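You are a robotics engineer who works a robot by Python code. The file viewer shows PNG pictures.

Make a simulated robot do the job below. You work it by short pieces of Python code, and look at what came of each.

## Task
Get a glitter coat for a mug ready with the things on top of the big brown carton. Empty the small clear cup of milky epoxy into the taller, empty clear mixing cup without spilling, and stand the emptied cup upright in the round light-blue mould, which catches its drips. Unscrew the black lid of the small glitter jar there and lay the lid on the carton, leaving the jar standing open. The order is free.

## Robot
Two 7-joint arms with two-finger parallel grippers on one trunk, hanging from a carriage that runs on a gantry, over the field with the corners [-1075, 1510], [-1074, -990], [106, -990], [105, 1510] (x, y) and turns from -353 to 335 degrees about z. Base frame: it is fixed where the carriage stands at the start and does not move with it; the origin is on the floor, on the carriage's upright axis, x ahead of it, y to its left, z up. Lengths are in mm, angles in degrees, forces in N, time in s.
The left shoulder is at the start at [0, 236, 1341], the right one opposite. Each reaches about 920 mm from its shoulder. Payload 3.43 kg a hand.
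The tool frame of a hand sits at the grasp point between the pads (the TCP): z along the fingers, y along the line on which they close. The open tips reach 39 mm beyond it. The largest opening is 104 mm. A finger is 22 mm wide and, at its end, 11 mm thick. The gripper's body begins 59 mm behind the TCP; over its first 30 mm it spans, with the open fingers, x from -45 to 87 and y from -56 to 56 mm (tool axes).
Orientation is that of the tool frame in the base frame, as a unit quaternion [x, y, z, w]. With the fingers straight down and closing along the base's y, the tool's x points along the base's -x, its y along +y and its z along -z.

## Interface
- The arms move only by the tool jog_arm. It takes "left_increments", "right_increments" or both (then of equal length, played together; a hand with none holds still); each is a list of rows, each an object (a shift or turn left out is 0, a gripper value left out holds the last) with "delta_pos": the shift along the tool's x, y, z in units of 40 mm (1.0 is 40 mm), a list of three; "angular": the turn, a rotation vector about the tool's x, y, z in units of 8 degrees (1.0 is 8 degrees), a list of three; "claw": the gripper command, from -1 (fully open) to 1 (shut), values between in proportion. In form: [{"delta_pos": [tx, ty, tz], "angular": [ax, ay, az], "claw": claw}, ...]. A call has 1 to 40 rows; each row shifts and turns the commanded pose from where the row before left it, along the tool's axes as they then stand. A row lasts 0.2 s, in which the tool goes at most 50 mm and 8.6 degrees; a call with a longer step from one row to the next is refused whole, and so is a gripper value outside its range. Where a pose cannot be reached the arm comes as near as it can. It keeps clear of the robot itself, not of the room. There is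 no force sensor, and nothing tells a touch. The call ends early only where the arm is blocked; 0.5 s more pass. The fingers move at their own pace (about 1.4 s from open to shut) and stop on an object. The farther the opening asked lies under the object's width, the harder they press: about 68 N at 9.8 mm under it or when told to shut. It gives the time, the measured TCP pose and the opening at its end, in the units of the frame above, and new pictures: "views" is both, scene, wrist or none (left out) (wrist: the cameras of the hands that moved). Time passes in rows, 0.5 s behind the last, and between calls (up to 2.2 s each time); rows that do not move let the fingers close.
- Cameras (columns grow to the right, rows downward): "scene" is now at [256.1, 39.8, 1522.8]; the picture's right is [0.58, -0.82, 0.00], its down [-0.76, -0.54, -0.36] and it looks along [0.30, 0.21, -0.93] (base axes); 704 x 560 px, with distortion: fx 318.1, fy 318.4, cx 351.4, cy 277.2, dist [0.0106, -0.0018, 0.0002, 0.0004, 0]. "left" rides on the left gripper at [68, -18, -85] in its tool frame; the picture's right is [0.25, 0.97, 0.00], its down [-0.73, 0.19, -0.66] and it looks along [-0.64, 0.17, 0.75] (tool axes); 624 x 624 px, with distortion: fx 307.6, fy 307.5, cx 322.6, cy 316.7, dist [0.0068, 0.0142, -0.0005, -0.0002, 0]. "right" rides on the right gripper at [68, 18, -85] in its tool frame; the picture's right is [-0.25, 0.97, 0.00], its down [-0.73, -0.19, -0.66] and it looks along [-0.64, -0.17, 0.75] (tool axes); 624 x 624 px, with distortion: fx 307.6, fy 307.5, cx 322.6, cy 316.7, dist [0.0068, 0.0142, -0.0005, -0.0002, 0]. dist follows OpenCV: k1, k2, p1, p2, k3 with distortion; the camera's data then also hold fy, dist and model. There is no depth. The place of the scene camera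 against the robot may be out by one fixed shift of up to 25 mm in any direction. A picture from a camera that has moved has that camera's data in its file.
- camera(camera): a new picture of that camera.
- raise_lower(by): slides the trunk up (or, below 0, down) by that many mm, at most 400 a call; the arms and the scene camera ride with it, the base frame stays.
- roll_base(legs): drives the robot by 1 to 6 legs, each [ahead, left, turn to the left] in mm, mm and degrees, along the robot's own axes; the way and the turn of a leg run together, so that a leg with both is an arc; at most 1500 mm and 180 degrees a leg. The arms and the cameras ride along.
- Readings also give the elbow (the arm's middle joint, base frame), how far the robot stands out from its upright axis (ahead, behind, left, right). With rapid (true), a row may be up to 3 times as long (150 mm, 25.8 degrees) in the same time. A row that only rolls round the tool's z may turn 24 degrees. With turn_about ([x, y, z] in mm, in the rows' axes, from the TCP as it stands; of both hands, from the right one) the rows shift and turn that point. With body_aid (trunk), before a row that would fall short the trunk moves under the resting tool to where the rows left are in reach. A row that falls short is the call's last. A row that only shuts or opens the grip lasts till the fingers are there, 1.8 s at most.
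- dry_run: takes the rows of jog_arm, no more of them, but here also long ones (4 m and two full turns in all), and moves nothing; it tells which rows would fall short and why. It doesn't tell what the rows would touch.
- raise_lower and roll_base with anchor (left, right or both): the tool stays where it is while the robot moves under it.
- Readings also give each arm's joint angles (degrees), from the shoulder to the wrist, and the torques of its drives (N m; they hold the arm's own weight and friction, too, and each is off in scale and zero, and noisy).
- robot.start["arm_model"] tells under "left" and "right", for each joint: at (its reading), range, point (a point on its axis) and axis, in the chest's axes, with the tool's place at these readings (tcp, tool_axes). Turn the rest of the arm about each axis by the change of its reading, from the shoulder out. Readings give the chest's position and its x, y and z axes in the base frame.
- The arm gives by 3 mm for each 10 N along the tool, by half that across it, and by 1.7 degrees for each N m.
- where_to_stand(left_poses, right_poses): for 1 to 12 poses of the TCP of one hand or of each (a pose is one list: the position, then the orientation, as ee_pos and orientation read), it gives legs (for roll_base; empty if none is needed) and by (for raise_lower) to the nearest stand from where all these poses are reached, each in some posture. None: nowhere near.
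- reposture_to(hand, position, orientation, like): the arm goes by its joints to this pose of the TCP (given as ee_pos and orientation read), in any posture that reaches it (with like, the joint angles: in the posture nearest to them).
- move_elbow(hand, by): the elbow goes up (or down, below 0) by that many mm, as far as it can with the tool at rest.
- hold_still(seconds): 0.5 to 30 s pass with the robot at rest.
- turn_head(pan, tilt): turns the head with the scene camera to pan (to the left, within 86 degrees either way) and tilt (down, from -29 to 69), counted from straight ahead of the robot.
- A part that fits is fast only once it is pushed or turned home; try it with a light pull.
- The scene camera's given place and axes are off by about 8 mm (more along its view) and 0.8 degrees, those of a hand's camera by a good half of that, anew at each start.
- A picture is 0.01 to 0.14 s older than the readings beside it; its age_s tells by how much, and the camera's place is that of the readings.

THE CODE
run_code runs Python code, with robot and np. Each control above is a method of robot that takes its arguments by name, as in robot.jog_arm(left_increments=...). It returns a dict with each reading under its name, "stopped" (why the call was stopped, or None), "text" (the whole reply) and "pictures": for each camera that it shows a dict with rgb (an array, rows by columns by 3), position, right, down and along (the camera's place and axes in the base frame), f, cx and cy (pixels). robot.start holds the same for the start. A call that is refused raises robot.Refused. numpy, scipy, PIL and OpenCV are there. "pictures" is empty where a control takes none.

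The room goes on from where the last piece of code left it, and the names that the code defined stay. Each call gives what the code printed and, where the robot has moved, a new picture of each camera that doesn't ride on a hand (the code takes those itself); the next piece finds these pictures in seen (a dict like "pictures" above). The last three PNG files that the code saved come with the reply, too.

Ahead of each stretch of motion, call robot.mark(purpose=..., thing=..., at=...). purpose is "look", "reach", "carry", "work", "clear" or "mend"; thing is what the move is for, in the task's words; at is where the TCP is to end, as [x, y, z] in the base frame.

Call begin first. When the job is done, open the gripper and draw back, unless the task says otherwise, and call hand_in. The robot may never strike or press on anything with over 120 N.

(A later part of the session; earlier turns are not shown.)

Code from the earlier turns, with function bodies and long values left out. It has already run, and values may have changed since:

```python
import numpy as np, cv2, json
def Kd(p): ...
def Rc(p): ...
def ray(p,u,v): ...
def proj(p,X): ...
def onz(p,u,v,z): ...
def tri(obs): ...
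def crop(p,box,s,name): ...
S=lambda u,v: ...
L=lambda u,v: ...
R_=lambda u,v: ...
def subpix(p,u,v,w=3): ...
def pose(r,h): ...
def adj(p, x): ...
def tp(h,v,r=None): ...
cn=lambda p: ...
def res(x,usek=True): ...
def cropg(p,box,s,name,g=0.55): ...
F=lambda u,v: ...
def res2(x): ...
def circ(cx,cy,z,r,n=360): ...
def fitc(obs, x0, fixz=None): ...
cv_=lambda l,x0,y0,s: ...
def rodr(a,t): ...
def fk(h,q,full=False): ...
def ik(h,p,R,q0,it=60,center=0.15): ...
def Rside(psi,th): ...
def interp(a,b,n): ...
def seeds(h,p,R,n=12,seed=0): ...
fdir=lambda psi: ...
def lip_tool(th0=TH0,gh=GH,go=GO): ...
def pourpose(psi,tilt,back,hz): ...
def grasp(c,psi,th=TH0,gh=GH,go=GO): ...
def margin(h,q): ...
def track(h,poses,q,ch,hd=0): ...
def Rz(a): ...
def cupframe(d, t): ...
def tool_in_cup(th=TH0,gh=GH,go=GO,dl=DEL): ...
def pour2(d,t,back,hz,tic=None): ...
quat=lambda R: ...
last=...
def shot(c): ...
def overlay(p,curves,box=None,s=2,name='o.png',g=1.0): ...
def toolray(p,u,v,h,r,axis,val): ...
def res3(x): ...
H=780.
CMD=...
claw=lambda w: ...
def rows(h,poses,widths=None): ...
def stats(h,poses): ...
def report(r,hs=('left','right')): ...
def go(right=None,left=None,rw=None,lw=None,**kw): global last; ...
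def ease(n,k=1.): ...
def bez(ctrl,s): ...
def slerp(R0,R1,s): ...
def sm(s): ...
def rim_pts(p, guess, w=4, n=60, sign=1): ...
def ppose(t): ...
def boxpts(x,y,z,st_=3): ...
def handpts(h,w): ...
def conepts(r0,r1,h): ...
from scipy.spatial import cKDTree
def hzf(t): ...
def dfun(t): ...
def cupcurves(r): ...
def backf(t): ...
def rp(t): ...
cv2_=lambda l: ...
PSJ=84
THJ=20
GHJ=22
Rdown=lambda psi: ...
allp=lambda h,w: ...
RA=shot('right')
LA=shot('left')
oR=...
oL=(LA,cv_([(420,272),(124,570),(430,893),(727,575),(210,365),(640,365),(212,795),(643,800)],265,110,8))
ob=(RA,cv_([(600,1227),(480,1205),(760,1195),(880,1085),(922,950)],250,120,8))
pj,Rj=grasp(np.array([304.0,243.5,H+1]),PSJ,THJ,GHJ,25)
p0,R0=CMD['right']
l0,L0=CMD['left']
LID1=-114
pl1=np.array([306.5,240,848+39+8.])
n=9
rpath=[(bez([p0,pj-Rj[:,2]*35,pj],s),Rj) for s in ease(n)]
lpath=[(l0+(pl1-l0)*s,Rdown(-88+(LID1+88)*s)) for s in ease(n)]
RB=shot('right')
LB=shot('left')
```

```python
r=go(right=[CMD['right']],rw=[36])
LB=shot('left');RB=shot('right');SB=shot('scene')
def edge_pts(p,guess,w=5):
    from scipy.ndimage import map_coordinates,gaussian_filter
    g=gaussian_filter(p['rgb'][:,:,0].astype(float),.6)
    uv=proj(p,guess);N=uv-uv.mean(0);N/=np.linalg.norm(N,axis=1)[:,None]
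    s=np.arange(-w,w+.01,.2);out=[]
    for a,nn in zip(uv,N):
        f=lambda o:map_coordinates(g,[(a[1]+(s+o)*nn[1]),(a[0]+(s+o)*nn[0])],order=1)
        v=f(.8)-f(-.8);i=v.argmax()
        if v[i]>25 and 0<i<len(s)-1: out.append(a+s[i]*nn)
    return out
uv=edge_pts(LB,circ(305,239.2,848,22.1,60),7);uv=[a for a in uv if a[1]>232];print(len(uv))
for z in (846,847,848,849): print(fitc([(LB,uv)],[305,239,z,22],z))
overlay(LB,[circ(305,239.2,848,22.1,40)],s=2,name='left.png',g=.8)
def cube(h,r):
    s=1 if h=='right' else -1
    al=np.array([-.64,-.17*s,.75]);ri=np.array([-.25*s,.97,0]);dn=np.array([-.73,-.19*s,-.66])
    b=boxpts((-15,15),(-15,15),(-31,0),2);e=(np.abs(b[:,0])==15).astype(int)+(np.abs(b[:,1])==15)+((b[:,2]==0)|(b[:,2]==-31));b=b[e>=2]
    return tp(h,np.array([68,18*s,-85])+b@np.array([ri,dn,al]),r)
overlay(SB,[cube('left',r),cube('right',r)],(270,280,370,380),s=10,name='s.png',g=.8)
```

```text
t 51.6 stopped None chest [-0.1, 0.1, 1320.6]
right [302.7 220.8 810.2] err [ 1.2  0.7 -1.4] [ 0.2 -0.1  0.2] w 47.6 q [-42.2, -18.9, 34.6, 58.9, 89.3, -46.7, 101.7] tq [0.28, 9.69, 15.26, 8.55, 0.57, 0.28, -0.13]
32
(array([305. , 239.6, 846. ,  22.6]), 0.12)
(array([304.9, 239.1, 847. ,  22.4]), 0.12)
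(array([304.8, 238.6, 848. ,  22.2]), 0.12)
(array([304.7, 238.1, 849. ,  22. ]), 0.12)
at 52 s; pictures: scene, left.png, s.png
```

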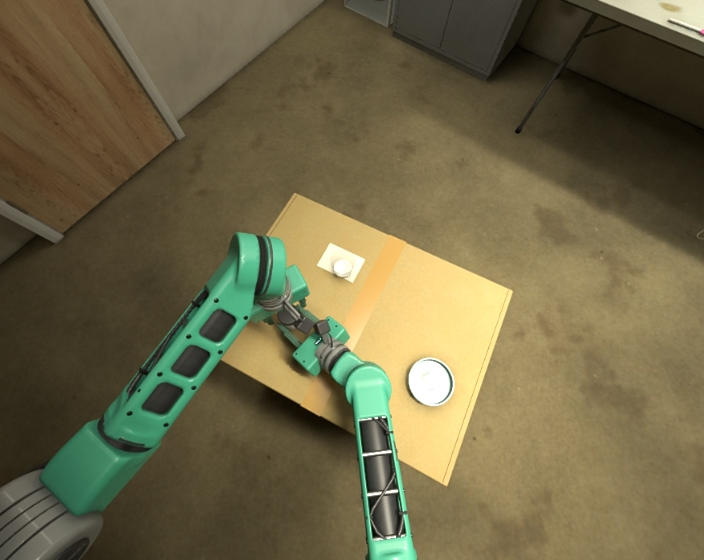

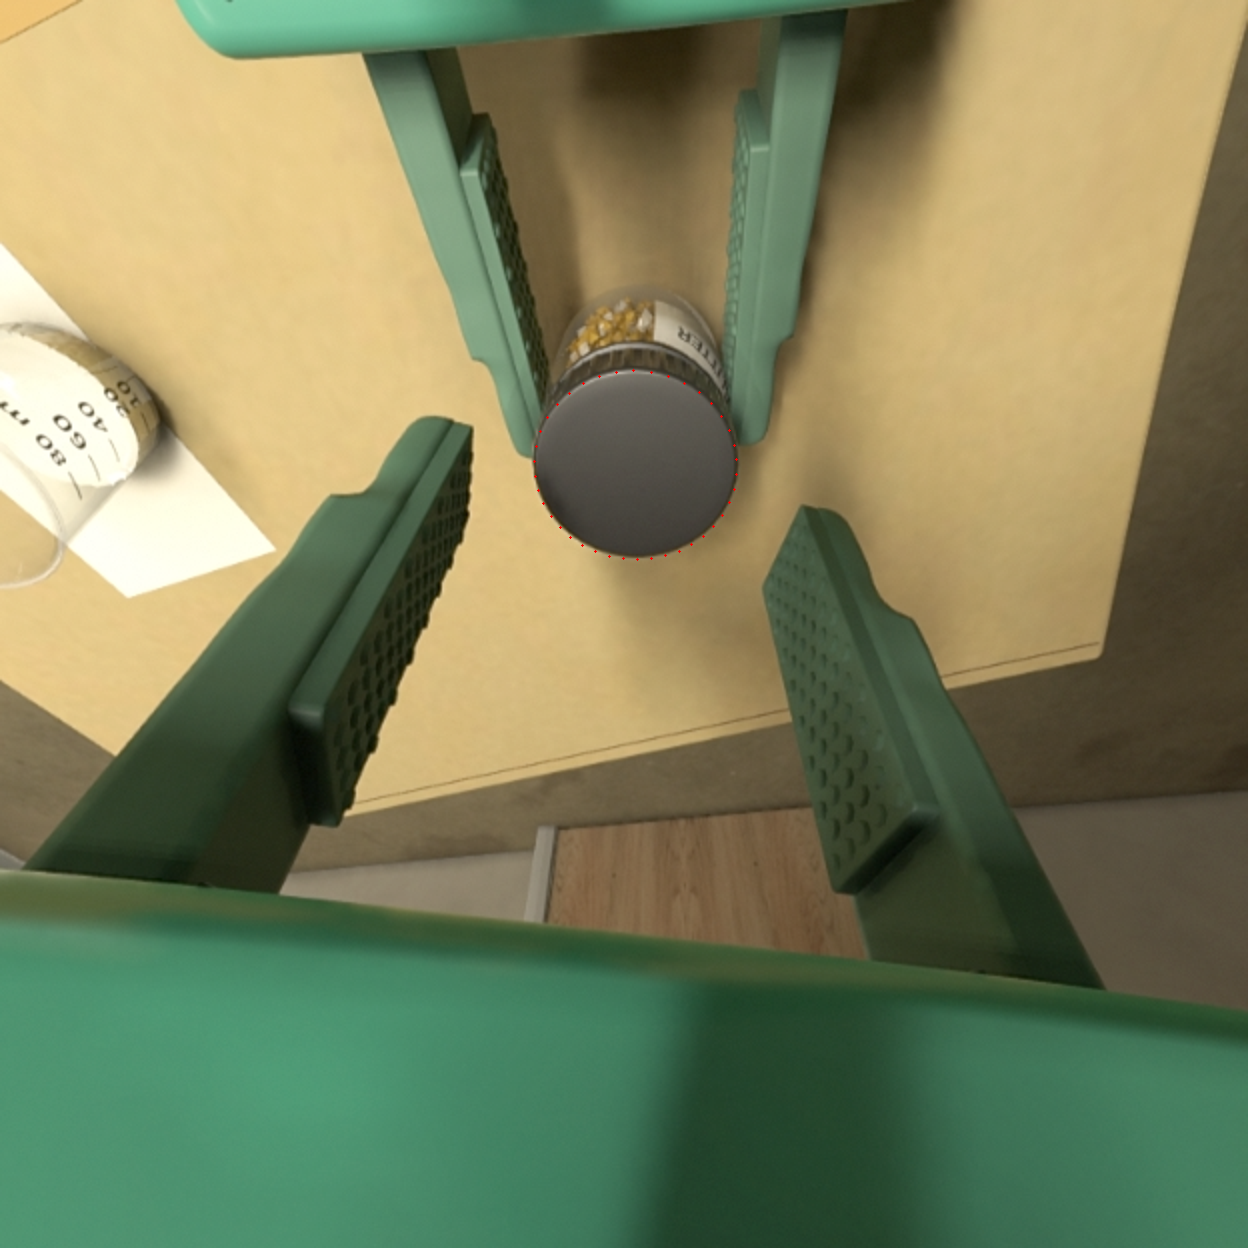

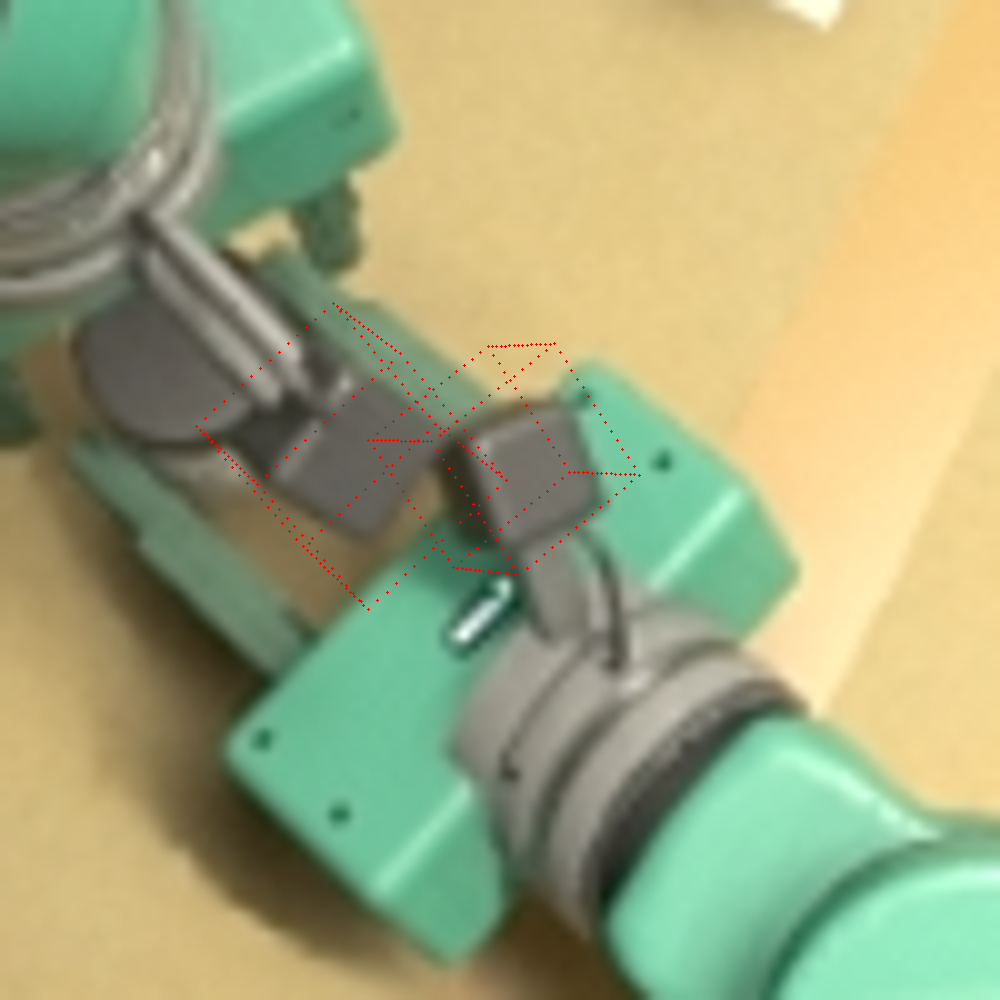

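```python
l0,L0=CMD['left'];LID2=-123
pl2=np.array([305.8,239.4,875.8])
lpath=[(l0+(pl2-l0)*s,Rdown(LID1+(LID2-LID1)*s)) for s in ease(4)]
stroke=[(pl2+[0,0,2.5*a/360],Rdown(LID2+a)) for a in range(20,341,20)]
dr=robot.dry_run(left_increments=rows('left',lpath+stroke))['text'];print(dr)
dr=robot.dry_run(left_increments=rows('left',lpath))['text'];print(dr)
if dr.startswith('every'):
    robot.mark(purpose='reach',thing='black lid of the glitter jar',at=pl2.round(1).tolist())
    r=go(left=lpath)
    RB=shot('right');overlay(RB,[],(130,40,520,400),s=3,name='a.png',g=.8)
    r=go(left=[CMD['left']],lw=[32]);report(r,['right'])
    RB=shot('right');overlay(RB,[],(130,40,520,400),s=3,name='right.png',g=.8)
    LB=shot('left');overlay(LB,[],(180,130,460,410),s=4,name='left.png',g=.8)
```

```text
every row is in reach
every row is in reach
t 52.9 stopped None chest [-0.1, 0.1, 1320.6]
left [303.5 240.  875.8] err [-2.3  0.6  0. ] [-0.1  0.1  0.2] w 62.4 q [0.8, -58.4, 68.0, 87.4, 139.2, 120.0, -164.5] tq [0.03, 4.26, 8.02, 9.1, 0.1, -0.09, 0.01]
t 54.3 stopped None chest [-0.1, 0.1, 1320.6]
left [303.9 240.4 876. ] err [-1.9  1.   0.2] [-0.1  0.1  0.2] w 31.9 q [0.9, -58.3, 68.0, 87.3, 139.1, 120.1, -164.6] tq [-0.5, 3.35, 8.45, 9.48, 0.02, 0.04, -0.02]
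t 54.3 stopped None chest [-0.1, 0.1, 1320.6]
right [302.8 220.7 810.2] err [ 1.3  0.6 -1.4] [ 0.2 -0.1  0.2] w 47.6 q [-42.2, -18.9, 34.6, 58.9, 89.3, -46.7, 101.7] tq [1.08, 8.87, 15.82, 9.54, 0.56, 0.17, -0.24]
at 54 s; pictures: scene, a.png, right.png, left.png
```

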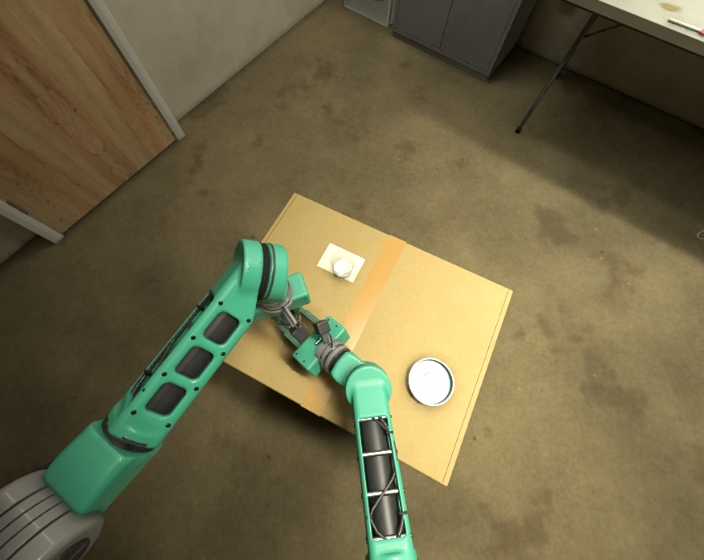

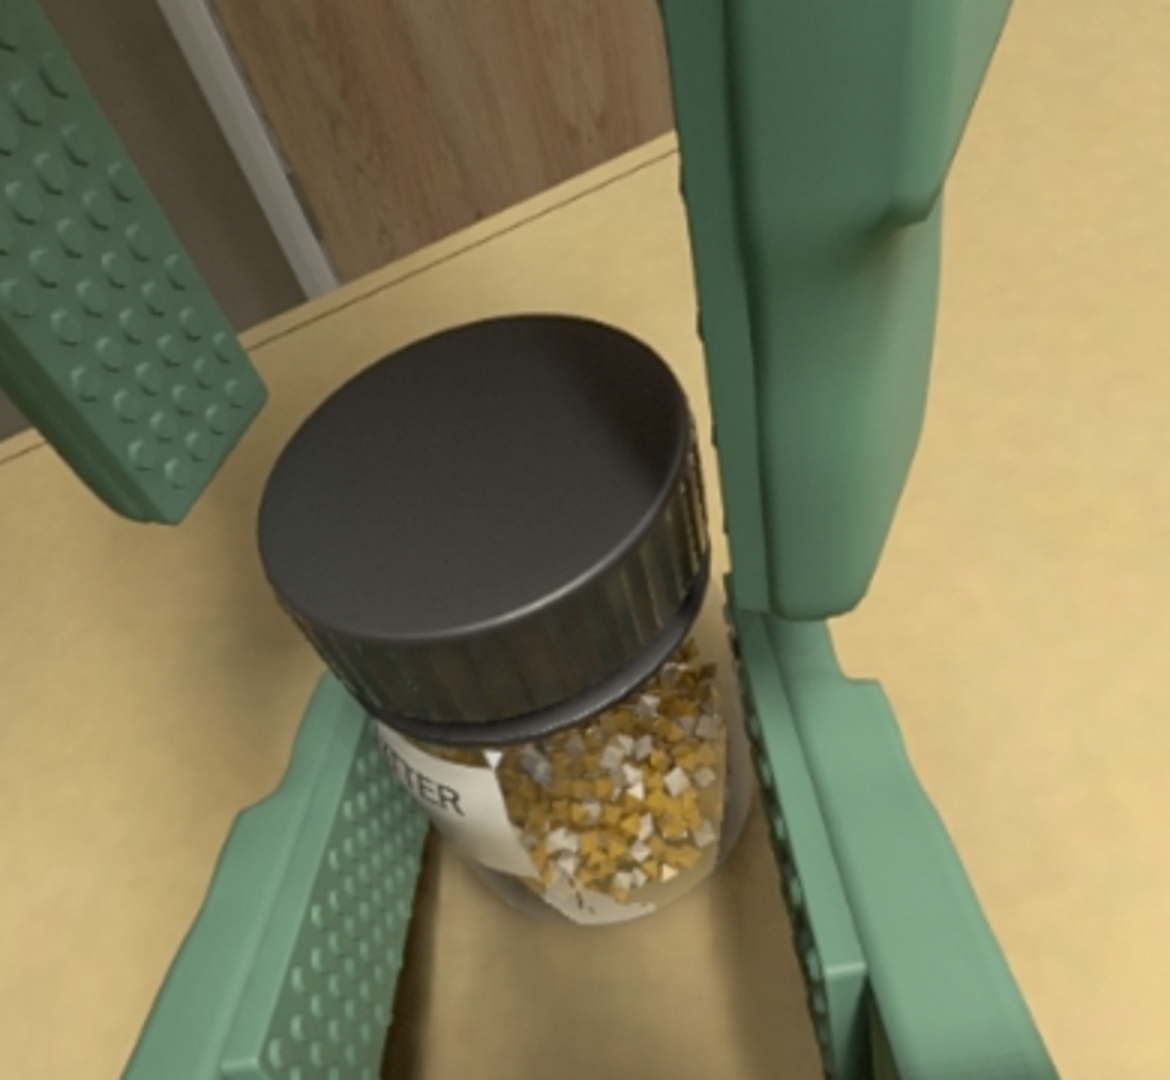

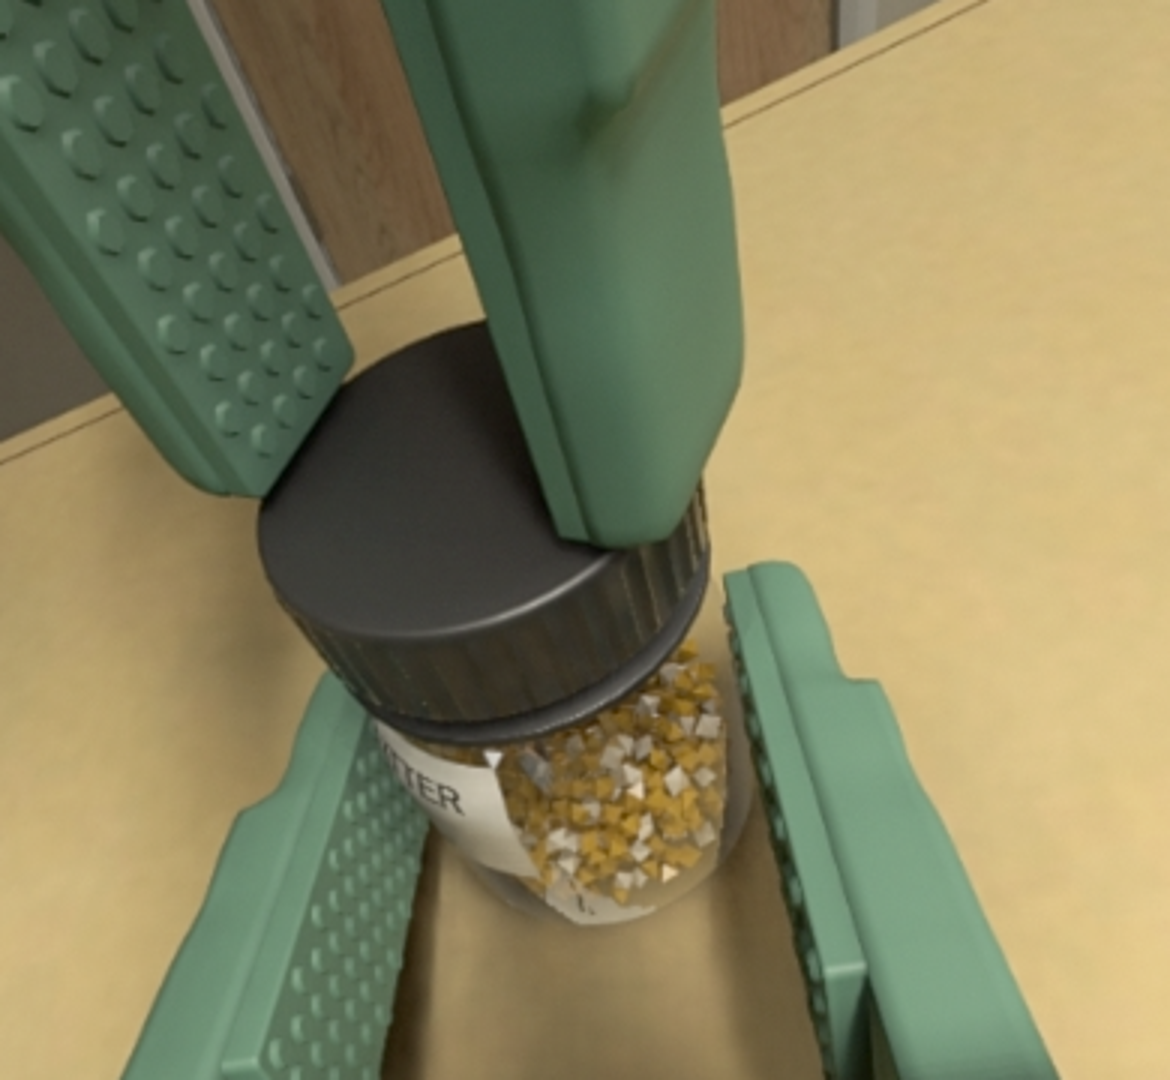

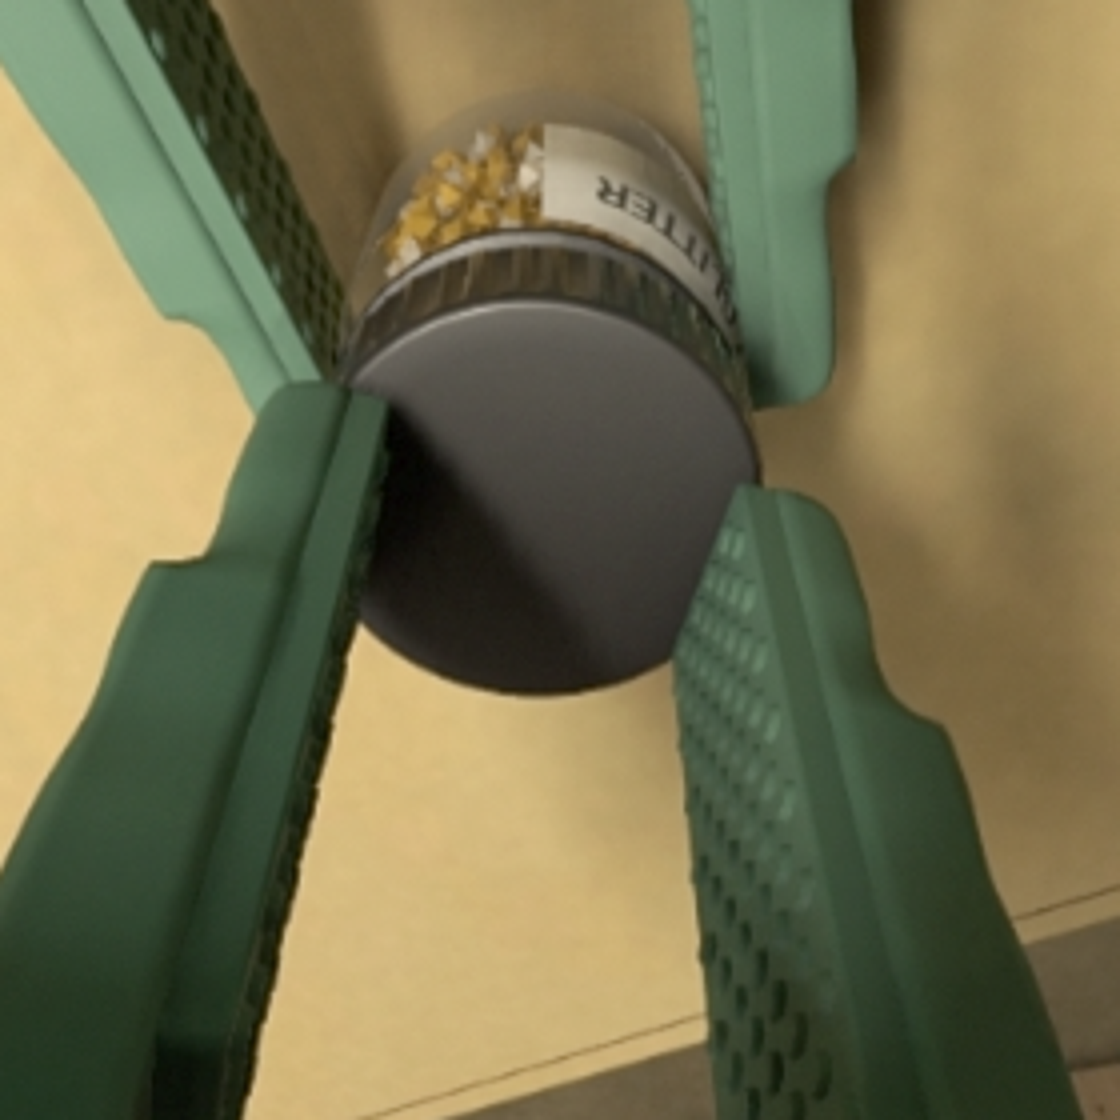

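```python
def padlines(h,w,r,zt=38.6,zr=-30):
    out=[]
    for k in (1,-1):
        c=np.array([[10.4,k*w/2,zr],[10.4,k*w/2,zt],[-10.4,k*w/2,zt],[-10.4,k*w/2,zr]])
        out.append(tp(h,np.concatenate([np.linspace(c[i],c[(i+1)%4],14) for i in range(4)]),r))
    return out
overlay(RB,padlines('left',32,last)+padlines('right',47.6,last),(130,0,520,440),s=3,name='right.png',g=.8)
overlay(LB,padlines('left',32,last)+padlines('right',47.6,last),(150,0,500,460),s=3,name='left.png',g=.8)
```

```text
at 54 s; pictures: right.png, left.png
```

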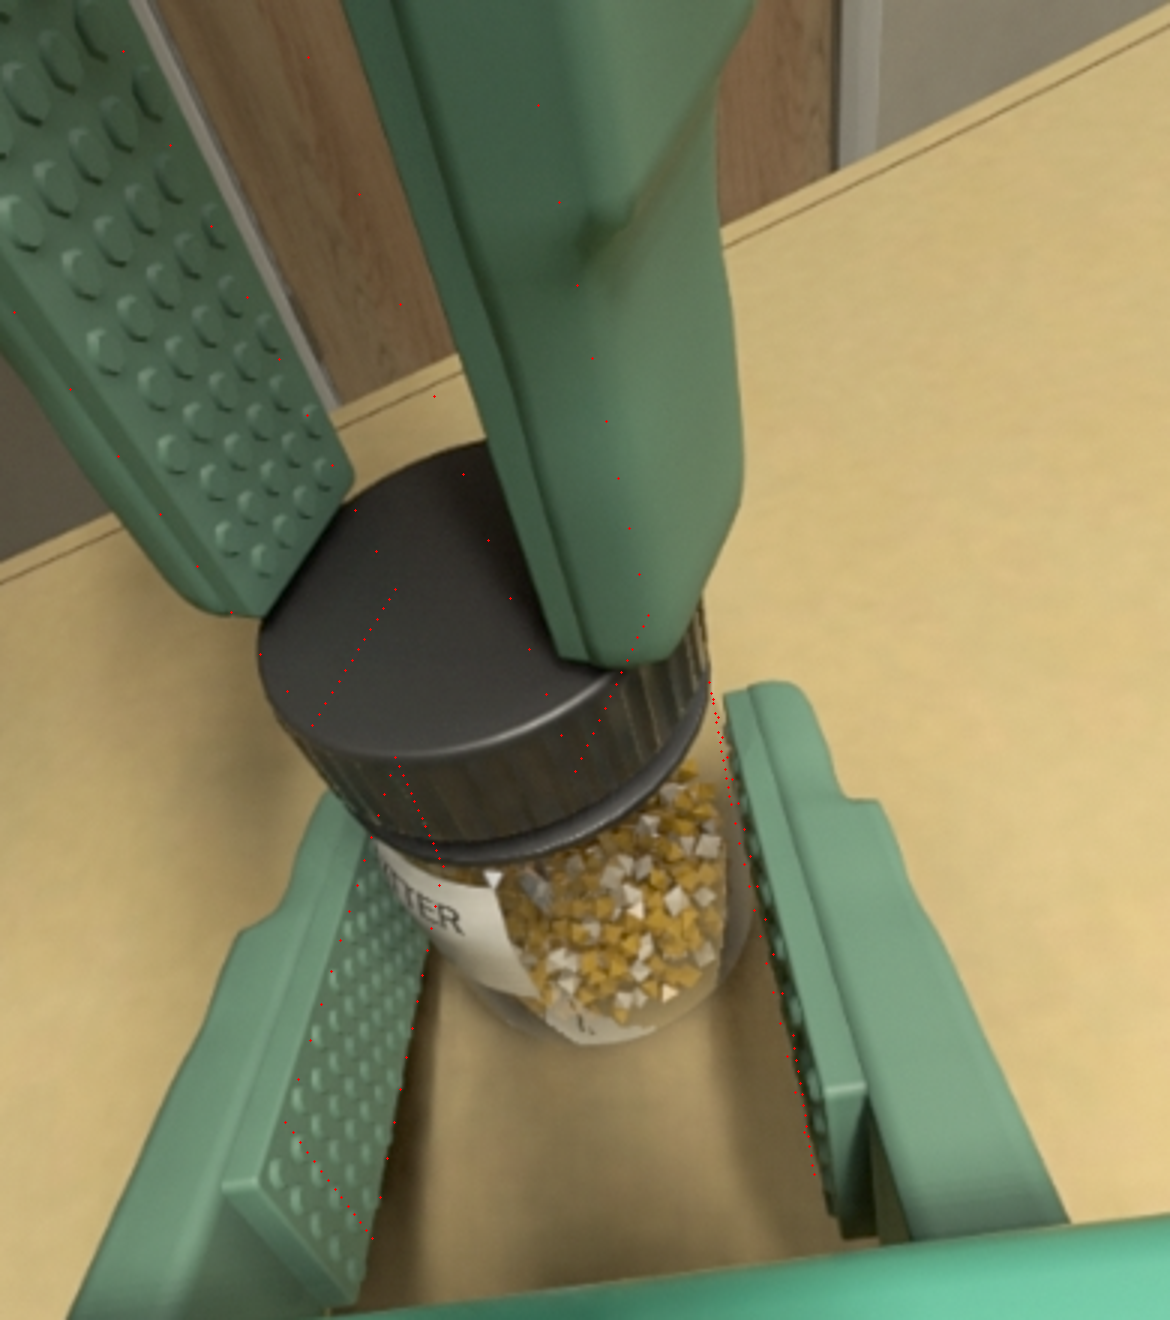

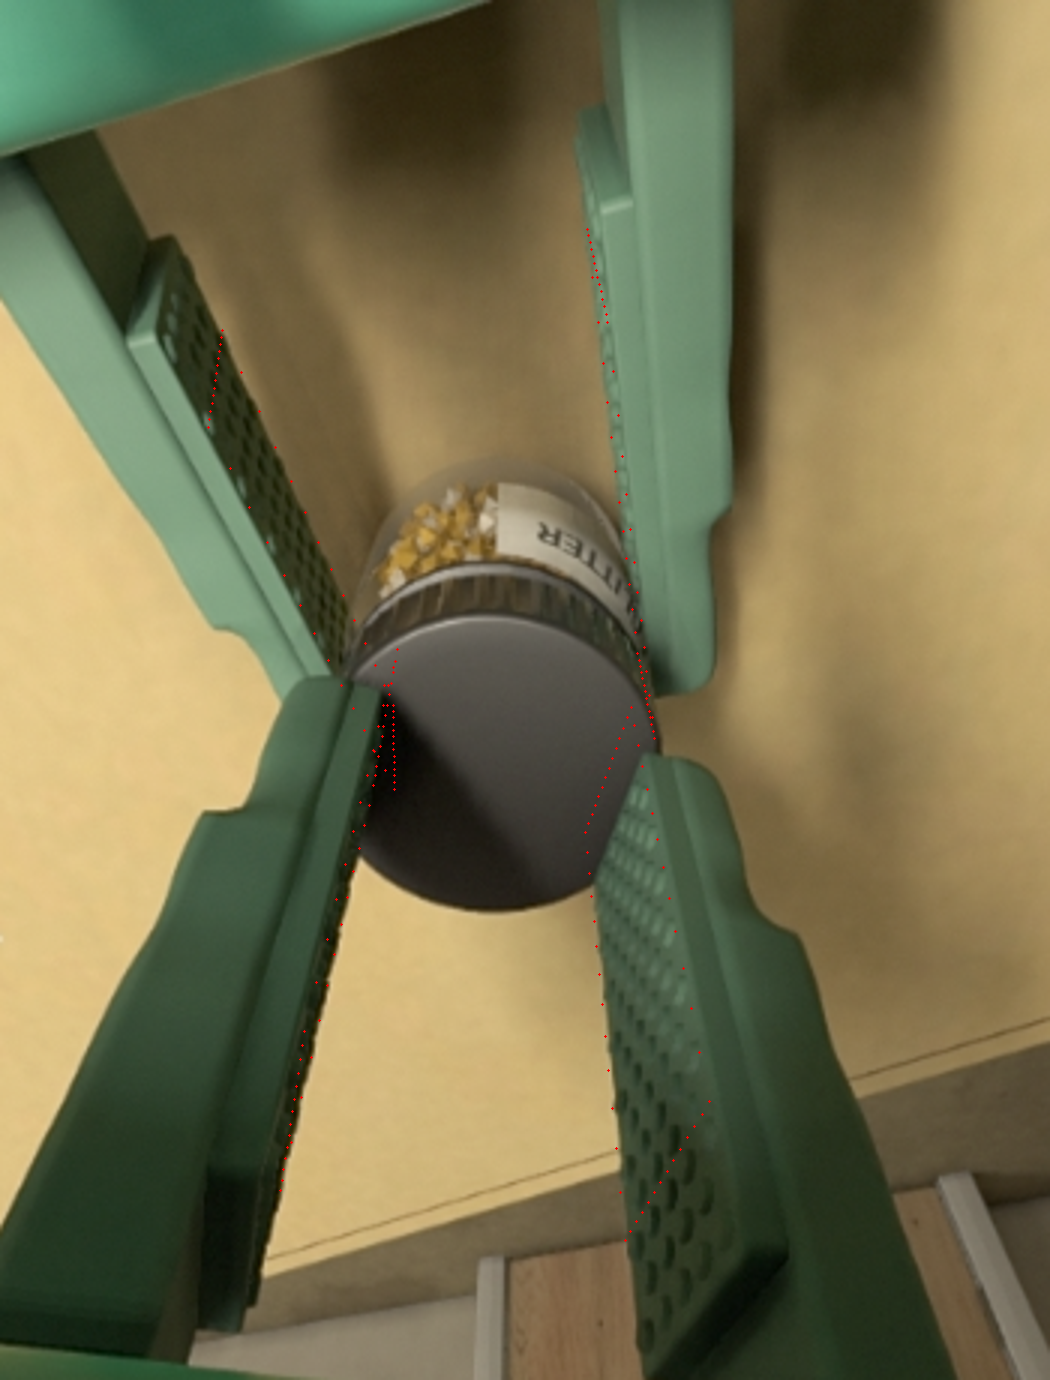

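```python
def rc(u,v): return (u/3+129.5,v/3-.5)
def lc(u,v): return (u/3+149.5,v/3-.5)
print('right pads (own cam): rear',toolray(RB,*rc(258,1185),'right',last,0,10.4),toolray(RB,*rc(829,1090),'right',last,0,10.4),'tip',toolray(RB,*rc(724,695),'right',last,0,10.4))
print('right pads (left cam): rear',toolray(LB,*lc(157,338),'right',last,0,10.4),toolray(LB,*lc(603,210),'right',last,0,10.4),'tip',toolray(LB,*lc(655,697),'right',last,0,10.4))
print('left tips (own cam)',toolray(LB,*lc(383,688),'left',last,0,10.4),toolray(LB,*lc(647,753),'left',last,0,10.4),'rear',toolray(LB,*lc(257,1170),'left',last,0,10.4))
print('left tips tri',tri([(LB,*lc(383,688)),(RB,*rc(560,658))]),tri([(LB,*lc(647,753)),(RB,*rc(262,617))]),tri([(LB,*lc(594,878)),(RB,*rc(354,478))]))
oR=(RB,[rc(*a) for a in [(258,650),(320,740),(410,755),(540,722),(400,470),(480,440),(300,555)]])
oL=(LB,[lc(*a) for a in [(500,615),(400,645),(600,655),(500,912),(400,880),(590,885),(660,750)]])
j=fitc([oR,oL],[305,240,848,22]);print(j)
for z in (846,848):
    a=fitc([oR],[305,240,z,22],z)[0];b=fitc([oL],[305,240,z,22],z)[0]
    t,R=pose(last,'right');print(a,b,'jar centre in right tool',R.inv().apply([a[0],a[1],802]-t))
```

```text
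right pads (own cam): rear [ 10.4 -24.6 -36.9] [ 10.4  25.6 -36.5] tip [10.4 25.3 33.9]
right pads (left cam): rear [ 10.4  24.4 -40. ] [ 10.4 -24.6 -40.3] tip [ 10.4 -24.7  28.8]
left tips (own cam) [ 10.4 -16.5  27. ] [10.4 17.  26.4] rear [ 10.4 -16.8 -42.4]
left tips tri (array([312.8, 222.8, 850.6]), [1.2, 1.2]) (array([285.1, 241.9, 849.6]), [1.4, 1.4]) (array([296.4, 257.9, 850.3]), [1.2, 1.2])
(array([304.9, 239.9, 848.5,  21. ]), 2.92)
[305.8 243.6 846.   22.1] [304.  240.7 846.   21.9] jar centre in right tool [ 0.1  0.7 24.5]
[306.2 240.9 848.   21.4] [303.6 239.6 848.   21.5] jar centre in right tool [-0.8  1.4 22.1]
at 54 s; pictures: none, as the robot has not moved
```

```python
def handpts(h,w):
    s=1 if h=='right' else -1;a=w/2;dz=-(104-w)*.167
    D={'fingers':np.concatenate([boxpts((-11,11),(k*a,k*(a+11)),(15+dz,39+dz),2) for k in(1,-1)]+[boxpts((-11,11),(k*a,k*(a+17)),(-59,15+dz)) for k in(1,-1)]),
       'body':np.concatenate([boxpts((-24,24),(-56,56),(-112,-59),4),boxpts((-45,-24),(-14,14),(-100,-62),4)]),
       'wrist':np.concatenate([circ(0,0,z,r,24) for z,r in((-112,38),(-140,38),(-170,45),(-214,60),(-250,60))])}
    al=np.array([-.64,-.17*s,.75]);ri=np.array([-.25*s,.97,0]);dn=np.array([-.73,-.19*s,-.66])
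    b=boxpts((-12,12),(-12,12),(-25,1),3);D['cam']=np.array([68,18*s,-85])+b@np.array([ri,dn,al])
    return D
t,R=pose(last,'right');WR=cKDTree(R.apply(allp('right',47.6))+t+[-1.5,-2,0])
pl3=np.array([306.3,239.3,865.8])
print([(a,round(WR.query(allp('left',44)@Rdown(a).T+pl3+[-1.9,1,0])[0].min())) for a in range(-123,220,15)])
l0,L0=CMD['left']
down=[(l0+(pl3-l0)*s,L0) for s in (.35,.8,1)]
stroke=[(pl3+[0,0,2.5*a/360],Rdown(LID2+a)) for a in range(20,341,20)]
dr=robot.dry_run(left_increments=rows('left',down+stroke))['text'];print(dr)
if dr.startswith('every'):
    robot.mark(purpose='mend',thing='black lid of the glitter jar',at=pl3.round(1).tolist())
    r=go(left=[(l0,L0)]+down,lw=[58]*4)
    RB=shot('right');overlay(RB,[],(130,40,520,400),s=3,name='right.png',g=.8)
    LB=shot('left');overlay(LB,[],(180,130,460,410),s=4,name='left.png',g=.8)
```

```text
[(-123, 13), (-108, 9), (-93, 9), (-78, 15), (-63, 13), (-48, 13), (-33, 13), (-18, 13), (-3, 15), (12, 12), (27, 13), (42, 12), (57, 13), (72, 15), (87, 17), (102, 15), (117, 13), (132, 13), (147, 13), (162, 13), (177, 15), (192, 12), (207, 13)]
every row is in reach
t 56.2 stopped None chest [-0.1, 0.1, 1320.6]
left [305.3 239.4 865.3] err [-1.   0.1 -0.5] [-0.1  0.1  0.2] w 57.3 q [0.6, -57.3, 66.7, 86.5, 140.1, 118.4, -163.3] tq [-0.16, 3.26, 8.1, 9.5, 0.07, -0.05, -0.03]
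at 56 s; pictures: scene, right.png, left.png
```

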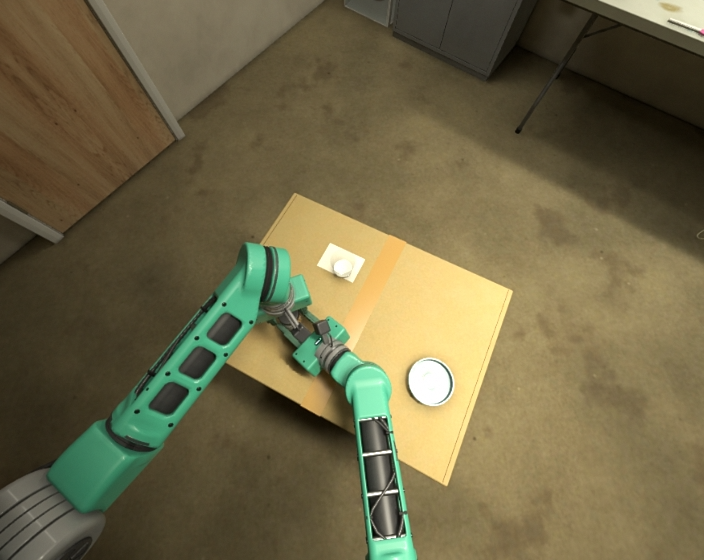

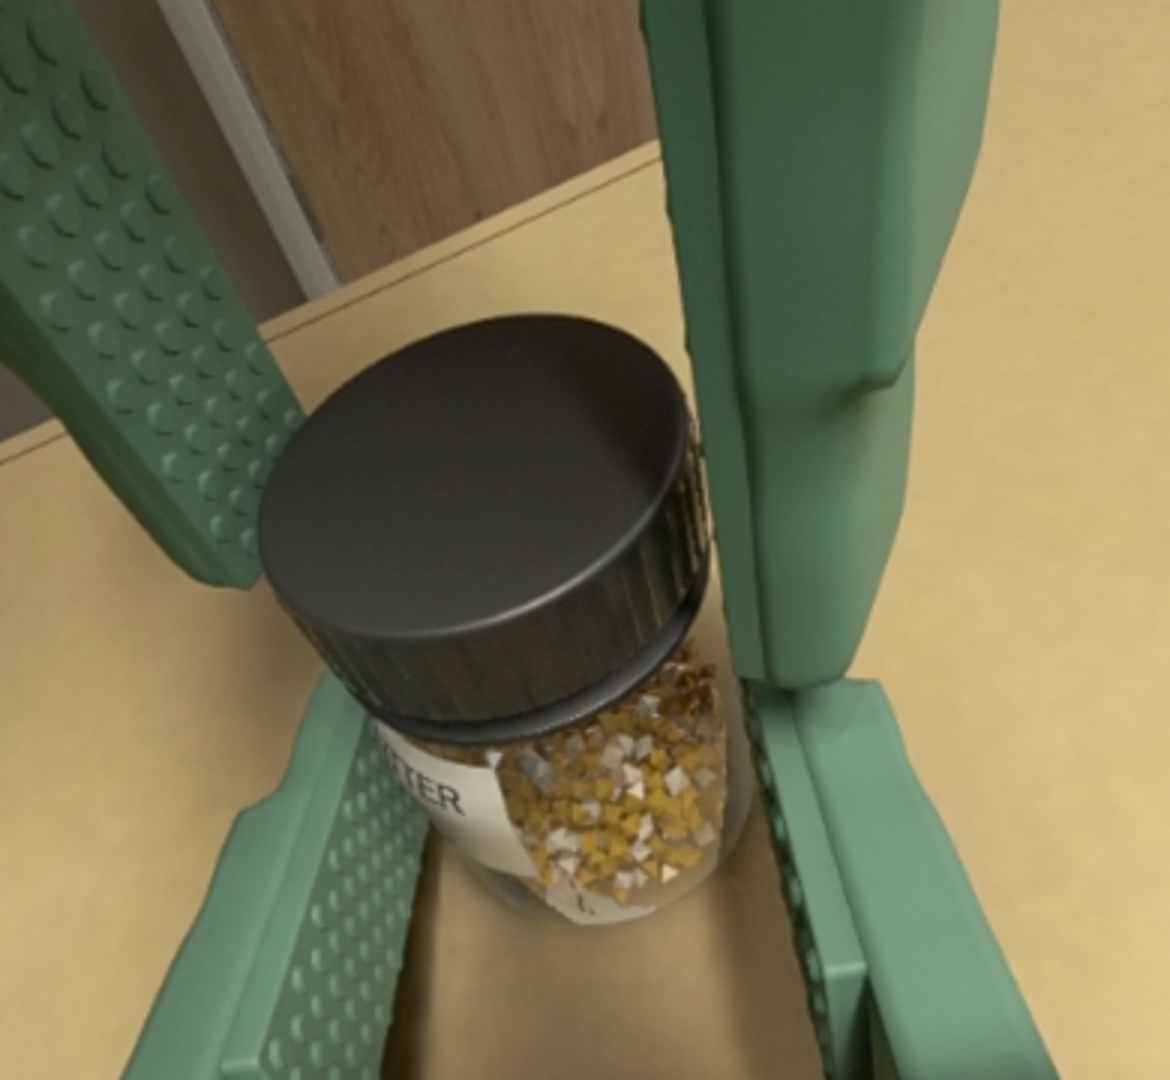

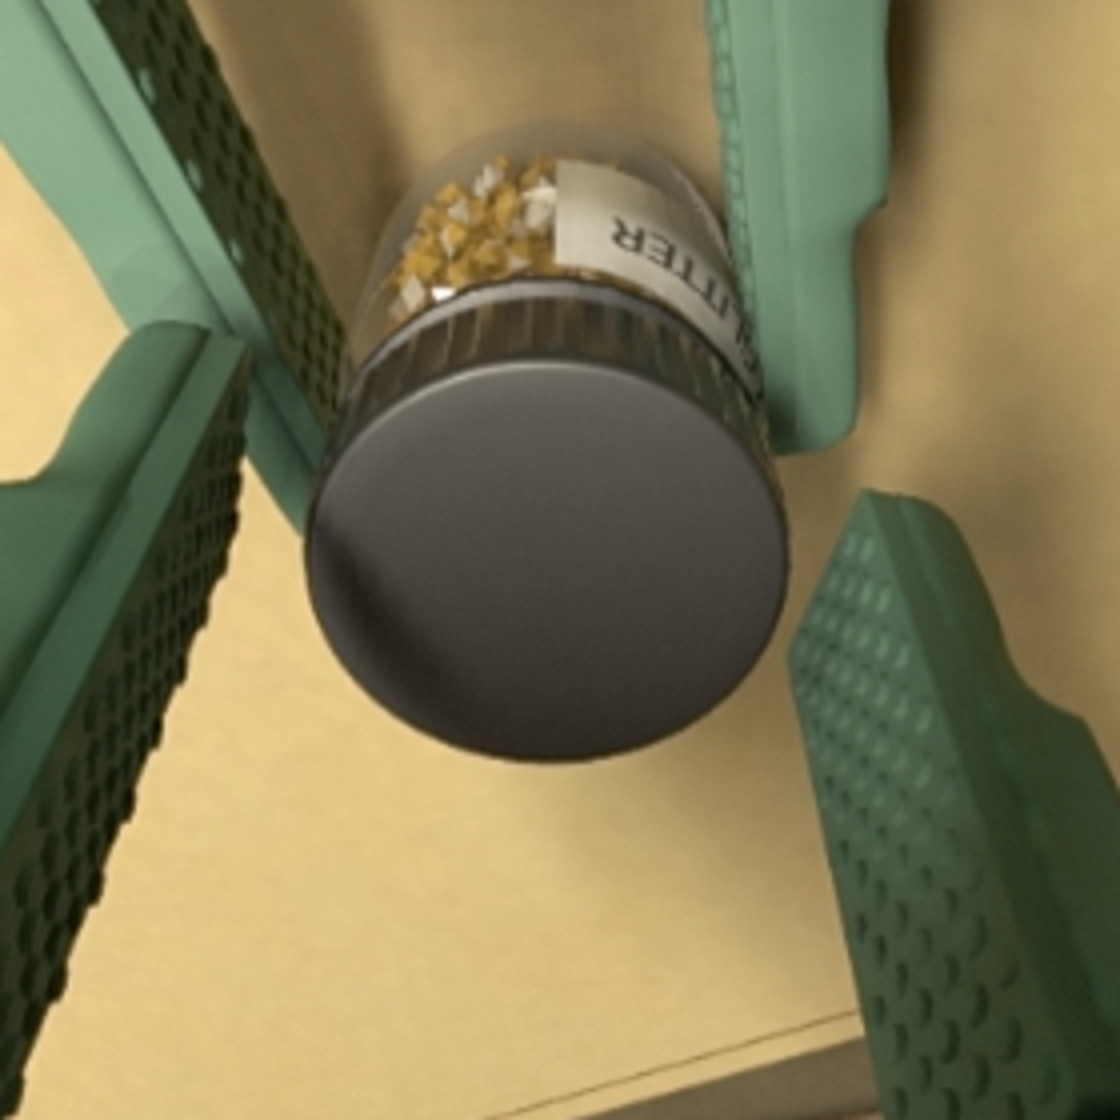

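```python
robot.mark(purpose='work',thing='unscrew the black lid of the glitter jar',at=(pl3+[0,0,3]).round(1).tolist())
r=go(left=[CMD['left']],lw=[30])
print(r['left_grip_width'])
if 39<r['left_grip_width']<47:
    scr=lambda a:(pl3+[-.5*min(1,a/20),.3*min(1,a/20),2.8*a/360],Rdown(LID2+a))
    r=go(left=[scr(a) for a in (3,8,15,23,31,39,47,55,63,71,79)]);report(r,['right'])
RB=shot('right');overlay(RB,[],(130,40,520,400),s=3,name='right.png',g=.8)
LB=shot('left');overlay(LB,[],(180,130,460,410),s=4,name='left.png',g=.8)
```

```text
t 57.4 stopped None chest [-0.1, 0.1, 1320.6]
left [305.  239.5 865. ] err [-1.3  0.2 -0.8] [-0.   0.3  0.2] w 45.3 q [0.6, -57.4, 66.7, 86.5, 140.1, 118.4, -163.3] tq [-0.55, 4.45, 8.48, 9.66, 0.2, -0.05, -0.03]
45.3
t 60.0 stopped None chest [-0.3, 0.1, 1320.6]
left [304.8 239.2 865.6] err [-1.  -0.4 -0.8] [-0.4  0.   0.3] w 45.3 q [0.8, -51.1, 56.6, 93.2, 138.0, 122.5, -86.7] tq [2.05, 4.7, 7.98, 8.9, -0.79, -0.43, -0.01]
t 60.0 stopped None chest [-0.3, 0.1, 1320.6]
right [302.2 219.4 811.6] err [ 0.7 -0.7  0. ] [-0.  -0.1  0.3] w 46.6 q [-42.3, -18.7, 34.5, 58.9, 89.3, -46.6, 101.5] tq [0.27, 8.45, 15.49, 8.82, 0.39, 0.34, -0.06]
at 60 s; pictures: scene, right.png, left.png
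```

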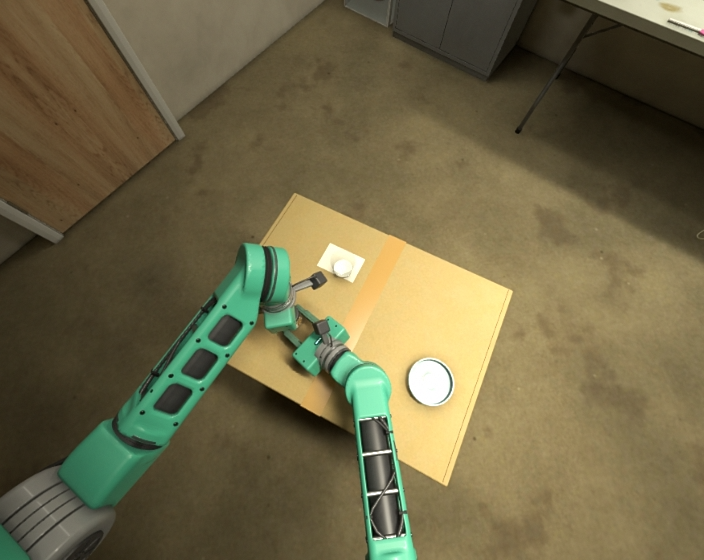

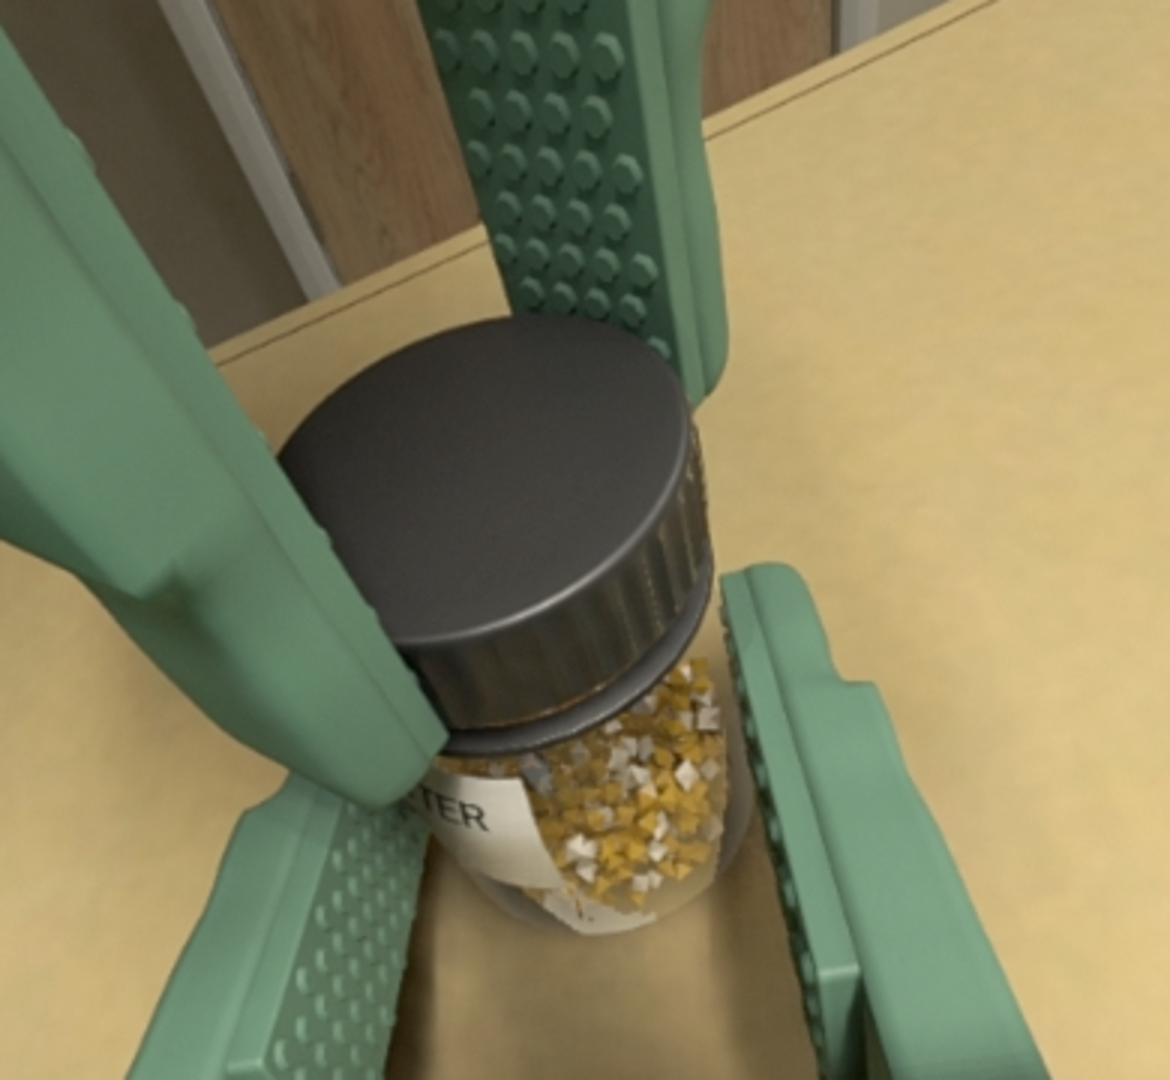

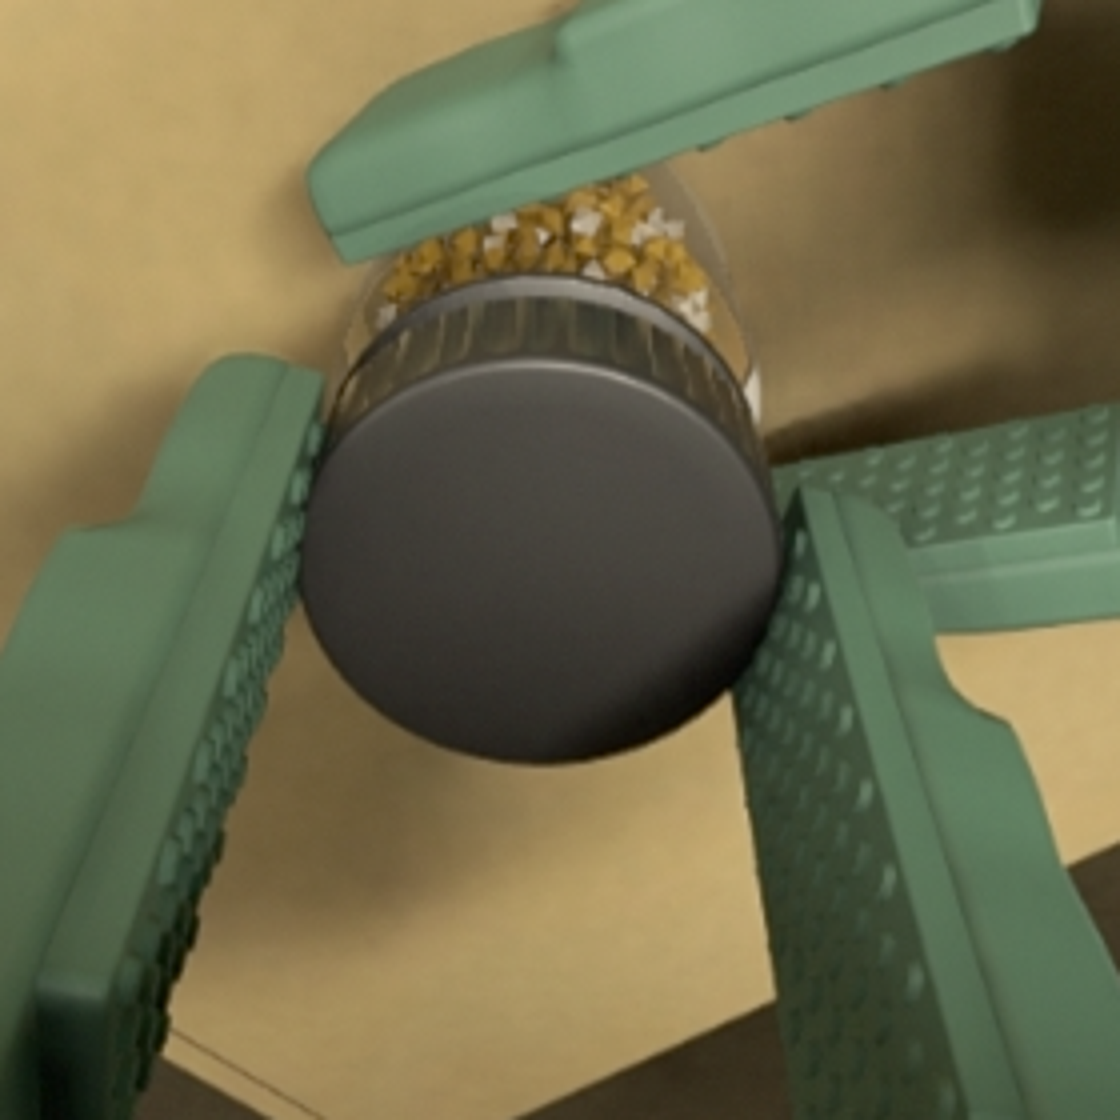

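```python
aa=list(np.arange(88,326,14.5))+[329,334]
print(robot.dry_run(left_increments=rows('left',[scr(a) for a in aa]))['text'])
try:
    r=go(left=[scr(a) for a in aa])
except robot.Refused as ex:
    print('refused',ex)
    aa=list(np.linspace(86,331,30))+[334]
    r=go(left=[scr(a) for a in aa])
report(r,['right'])
RC=shot('right');overlay(RC,[],(130,40,520,400),s=3,name='right.png',g=.8)
LC=shot('left');overlay(LC,[],(180,130,460,410),s=4,name='left.png',g=.8)
```

```text
every row is in reach
t 64.4 stopped None chest [0.0, 0.1, 1320.6]
left [305.7 238.1 867.7] err [-0.1 -1.5 -0.7] [ 0.  -0.1  0.4] w 45.3 q [0.7, -32.0, 25.0, 112.7, 130.6, 133.8, 161.3] tq [0.61, 4.78, 6.29, 8.4, -0.47, -0.43, -0.02]
t 64.4 stopped None chest [0.0, 0.1, 1320.6]
right [303.4 220.2 811.2] err [ 1.9  0.1 -0.4] [-0.2 -0.1  0.2] w 46.6 q [-42.3, -18.8, 34.6, 58.8, 89.1, -46.6, 101.8] tq [0.33, 7.9, 13.94, 8.89, 0.46, 0.1, 0.02]
at 65 s; pictures: scene, right.png, left.png
```

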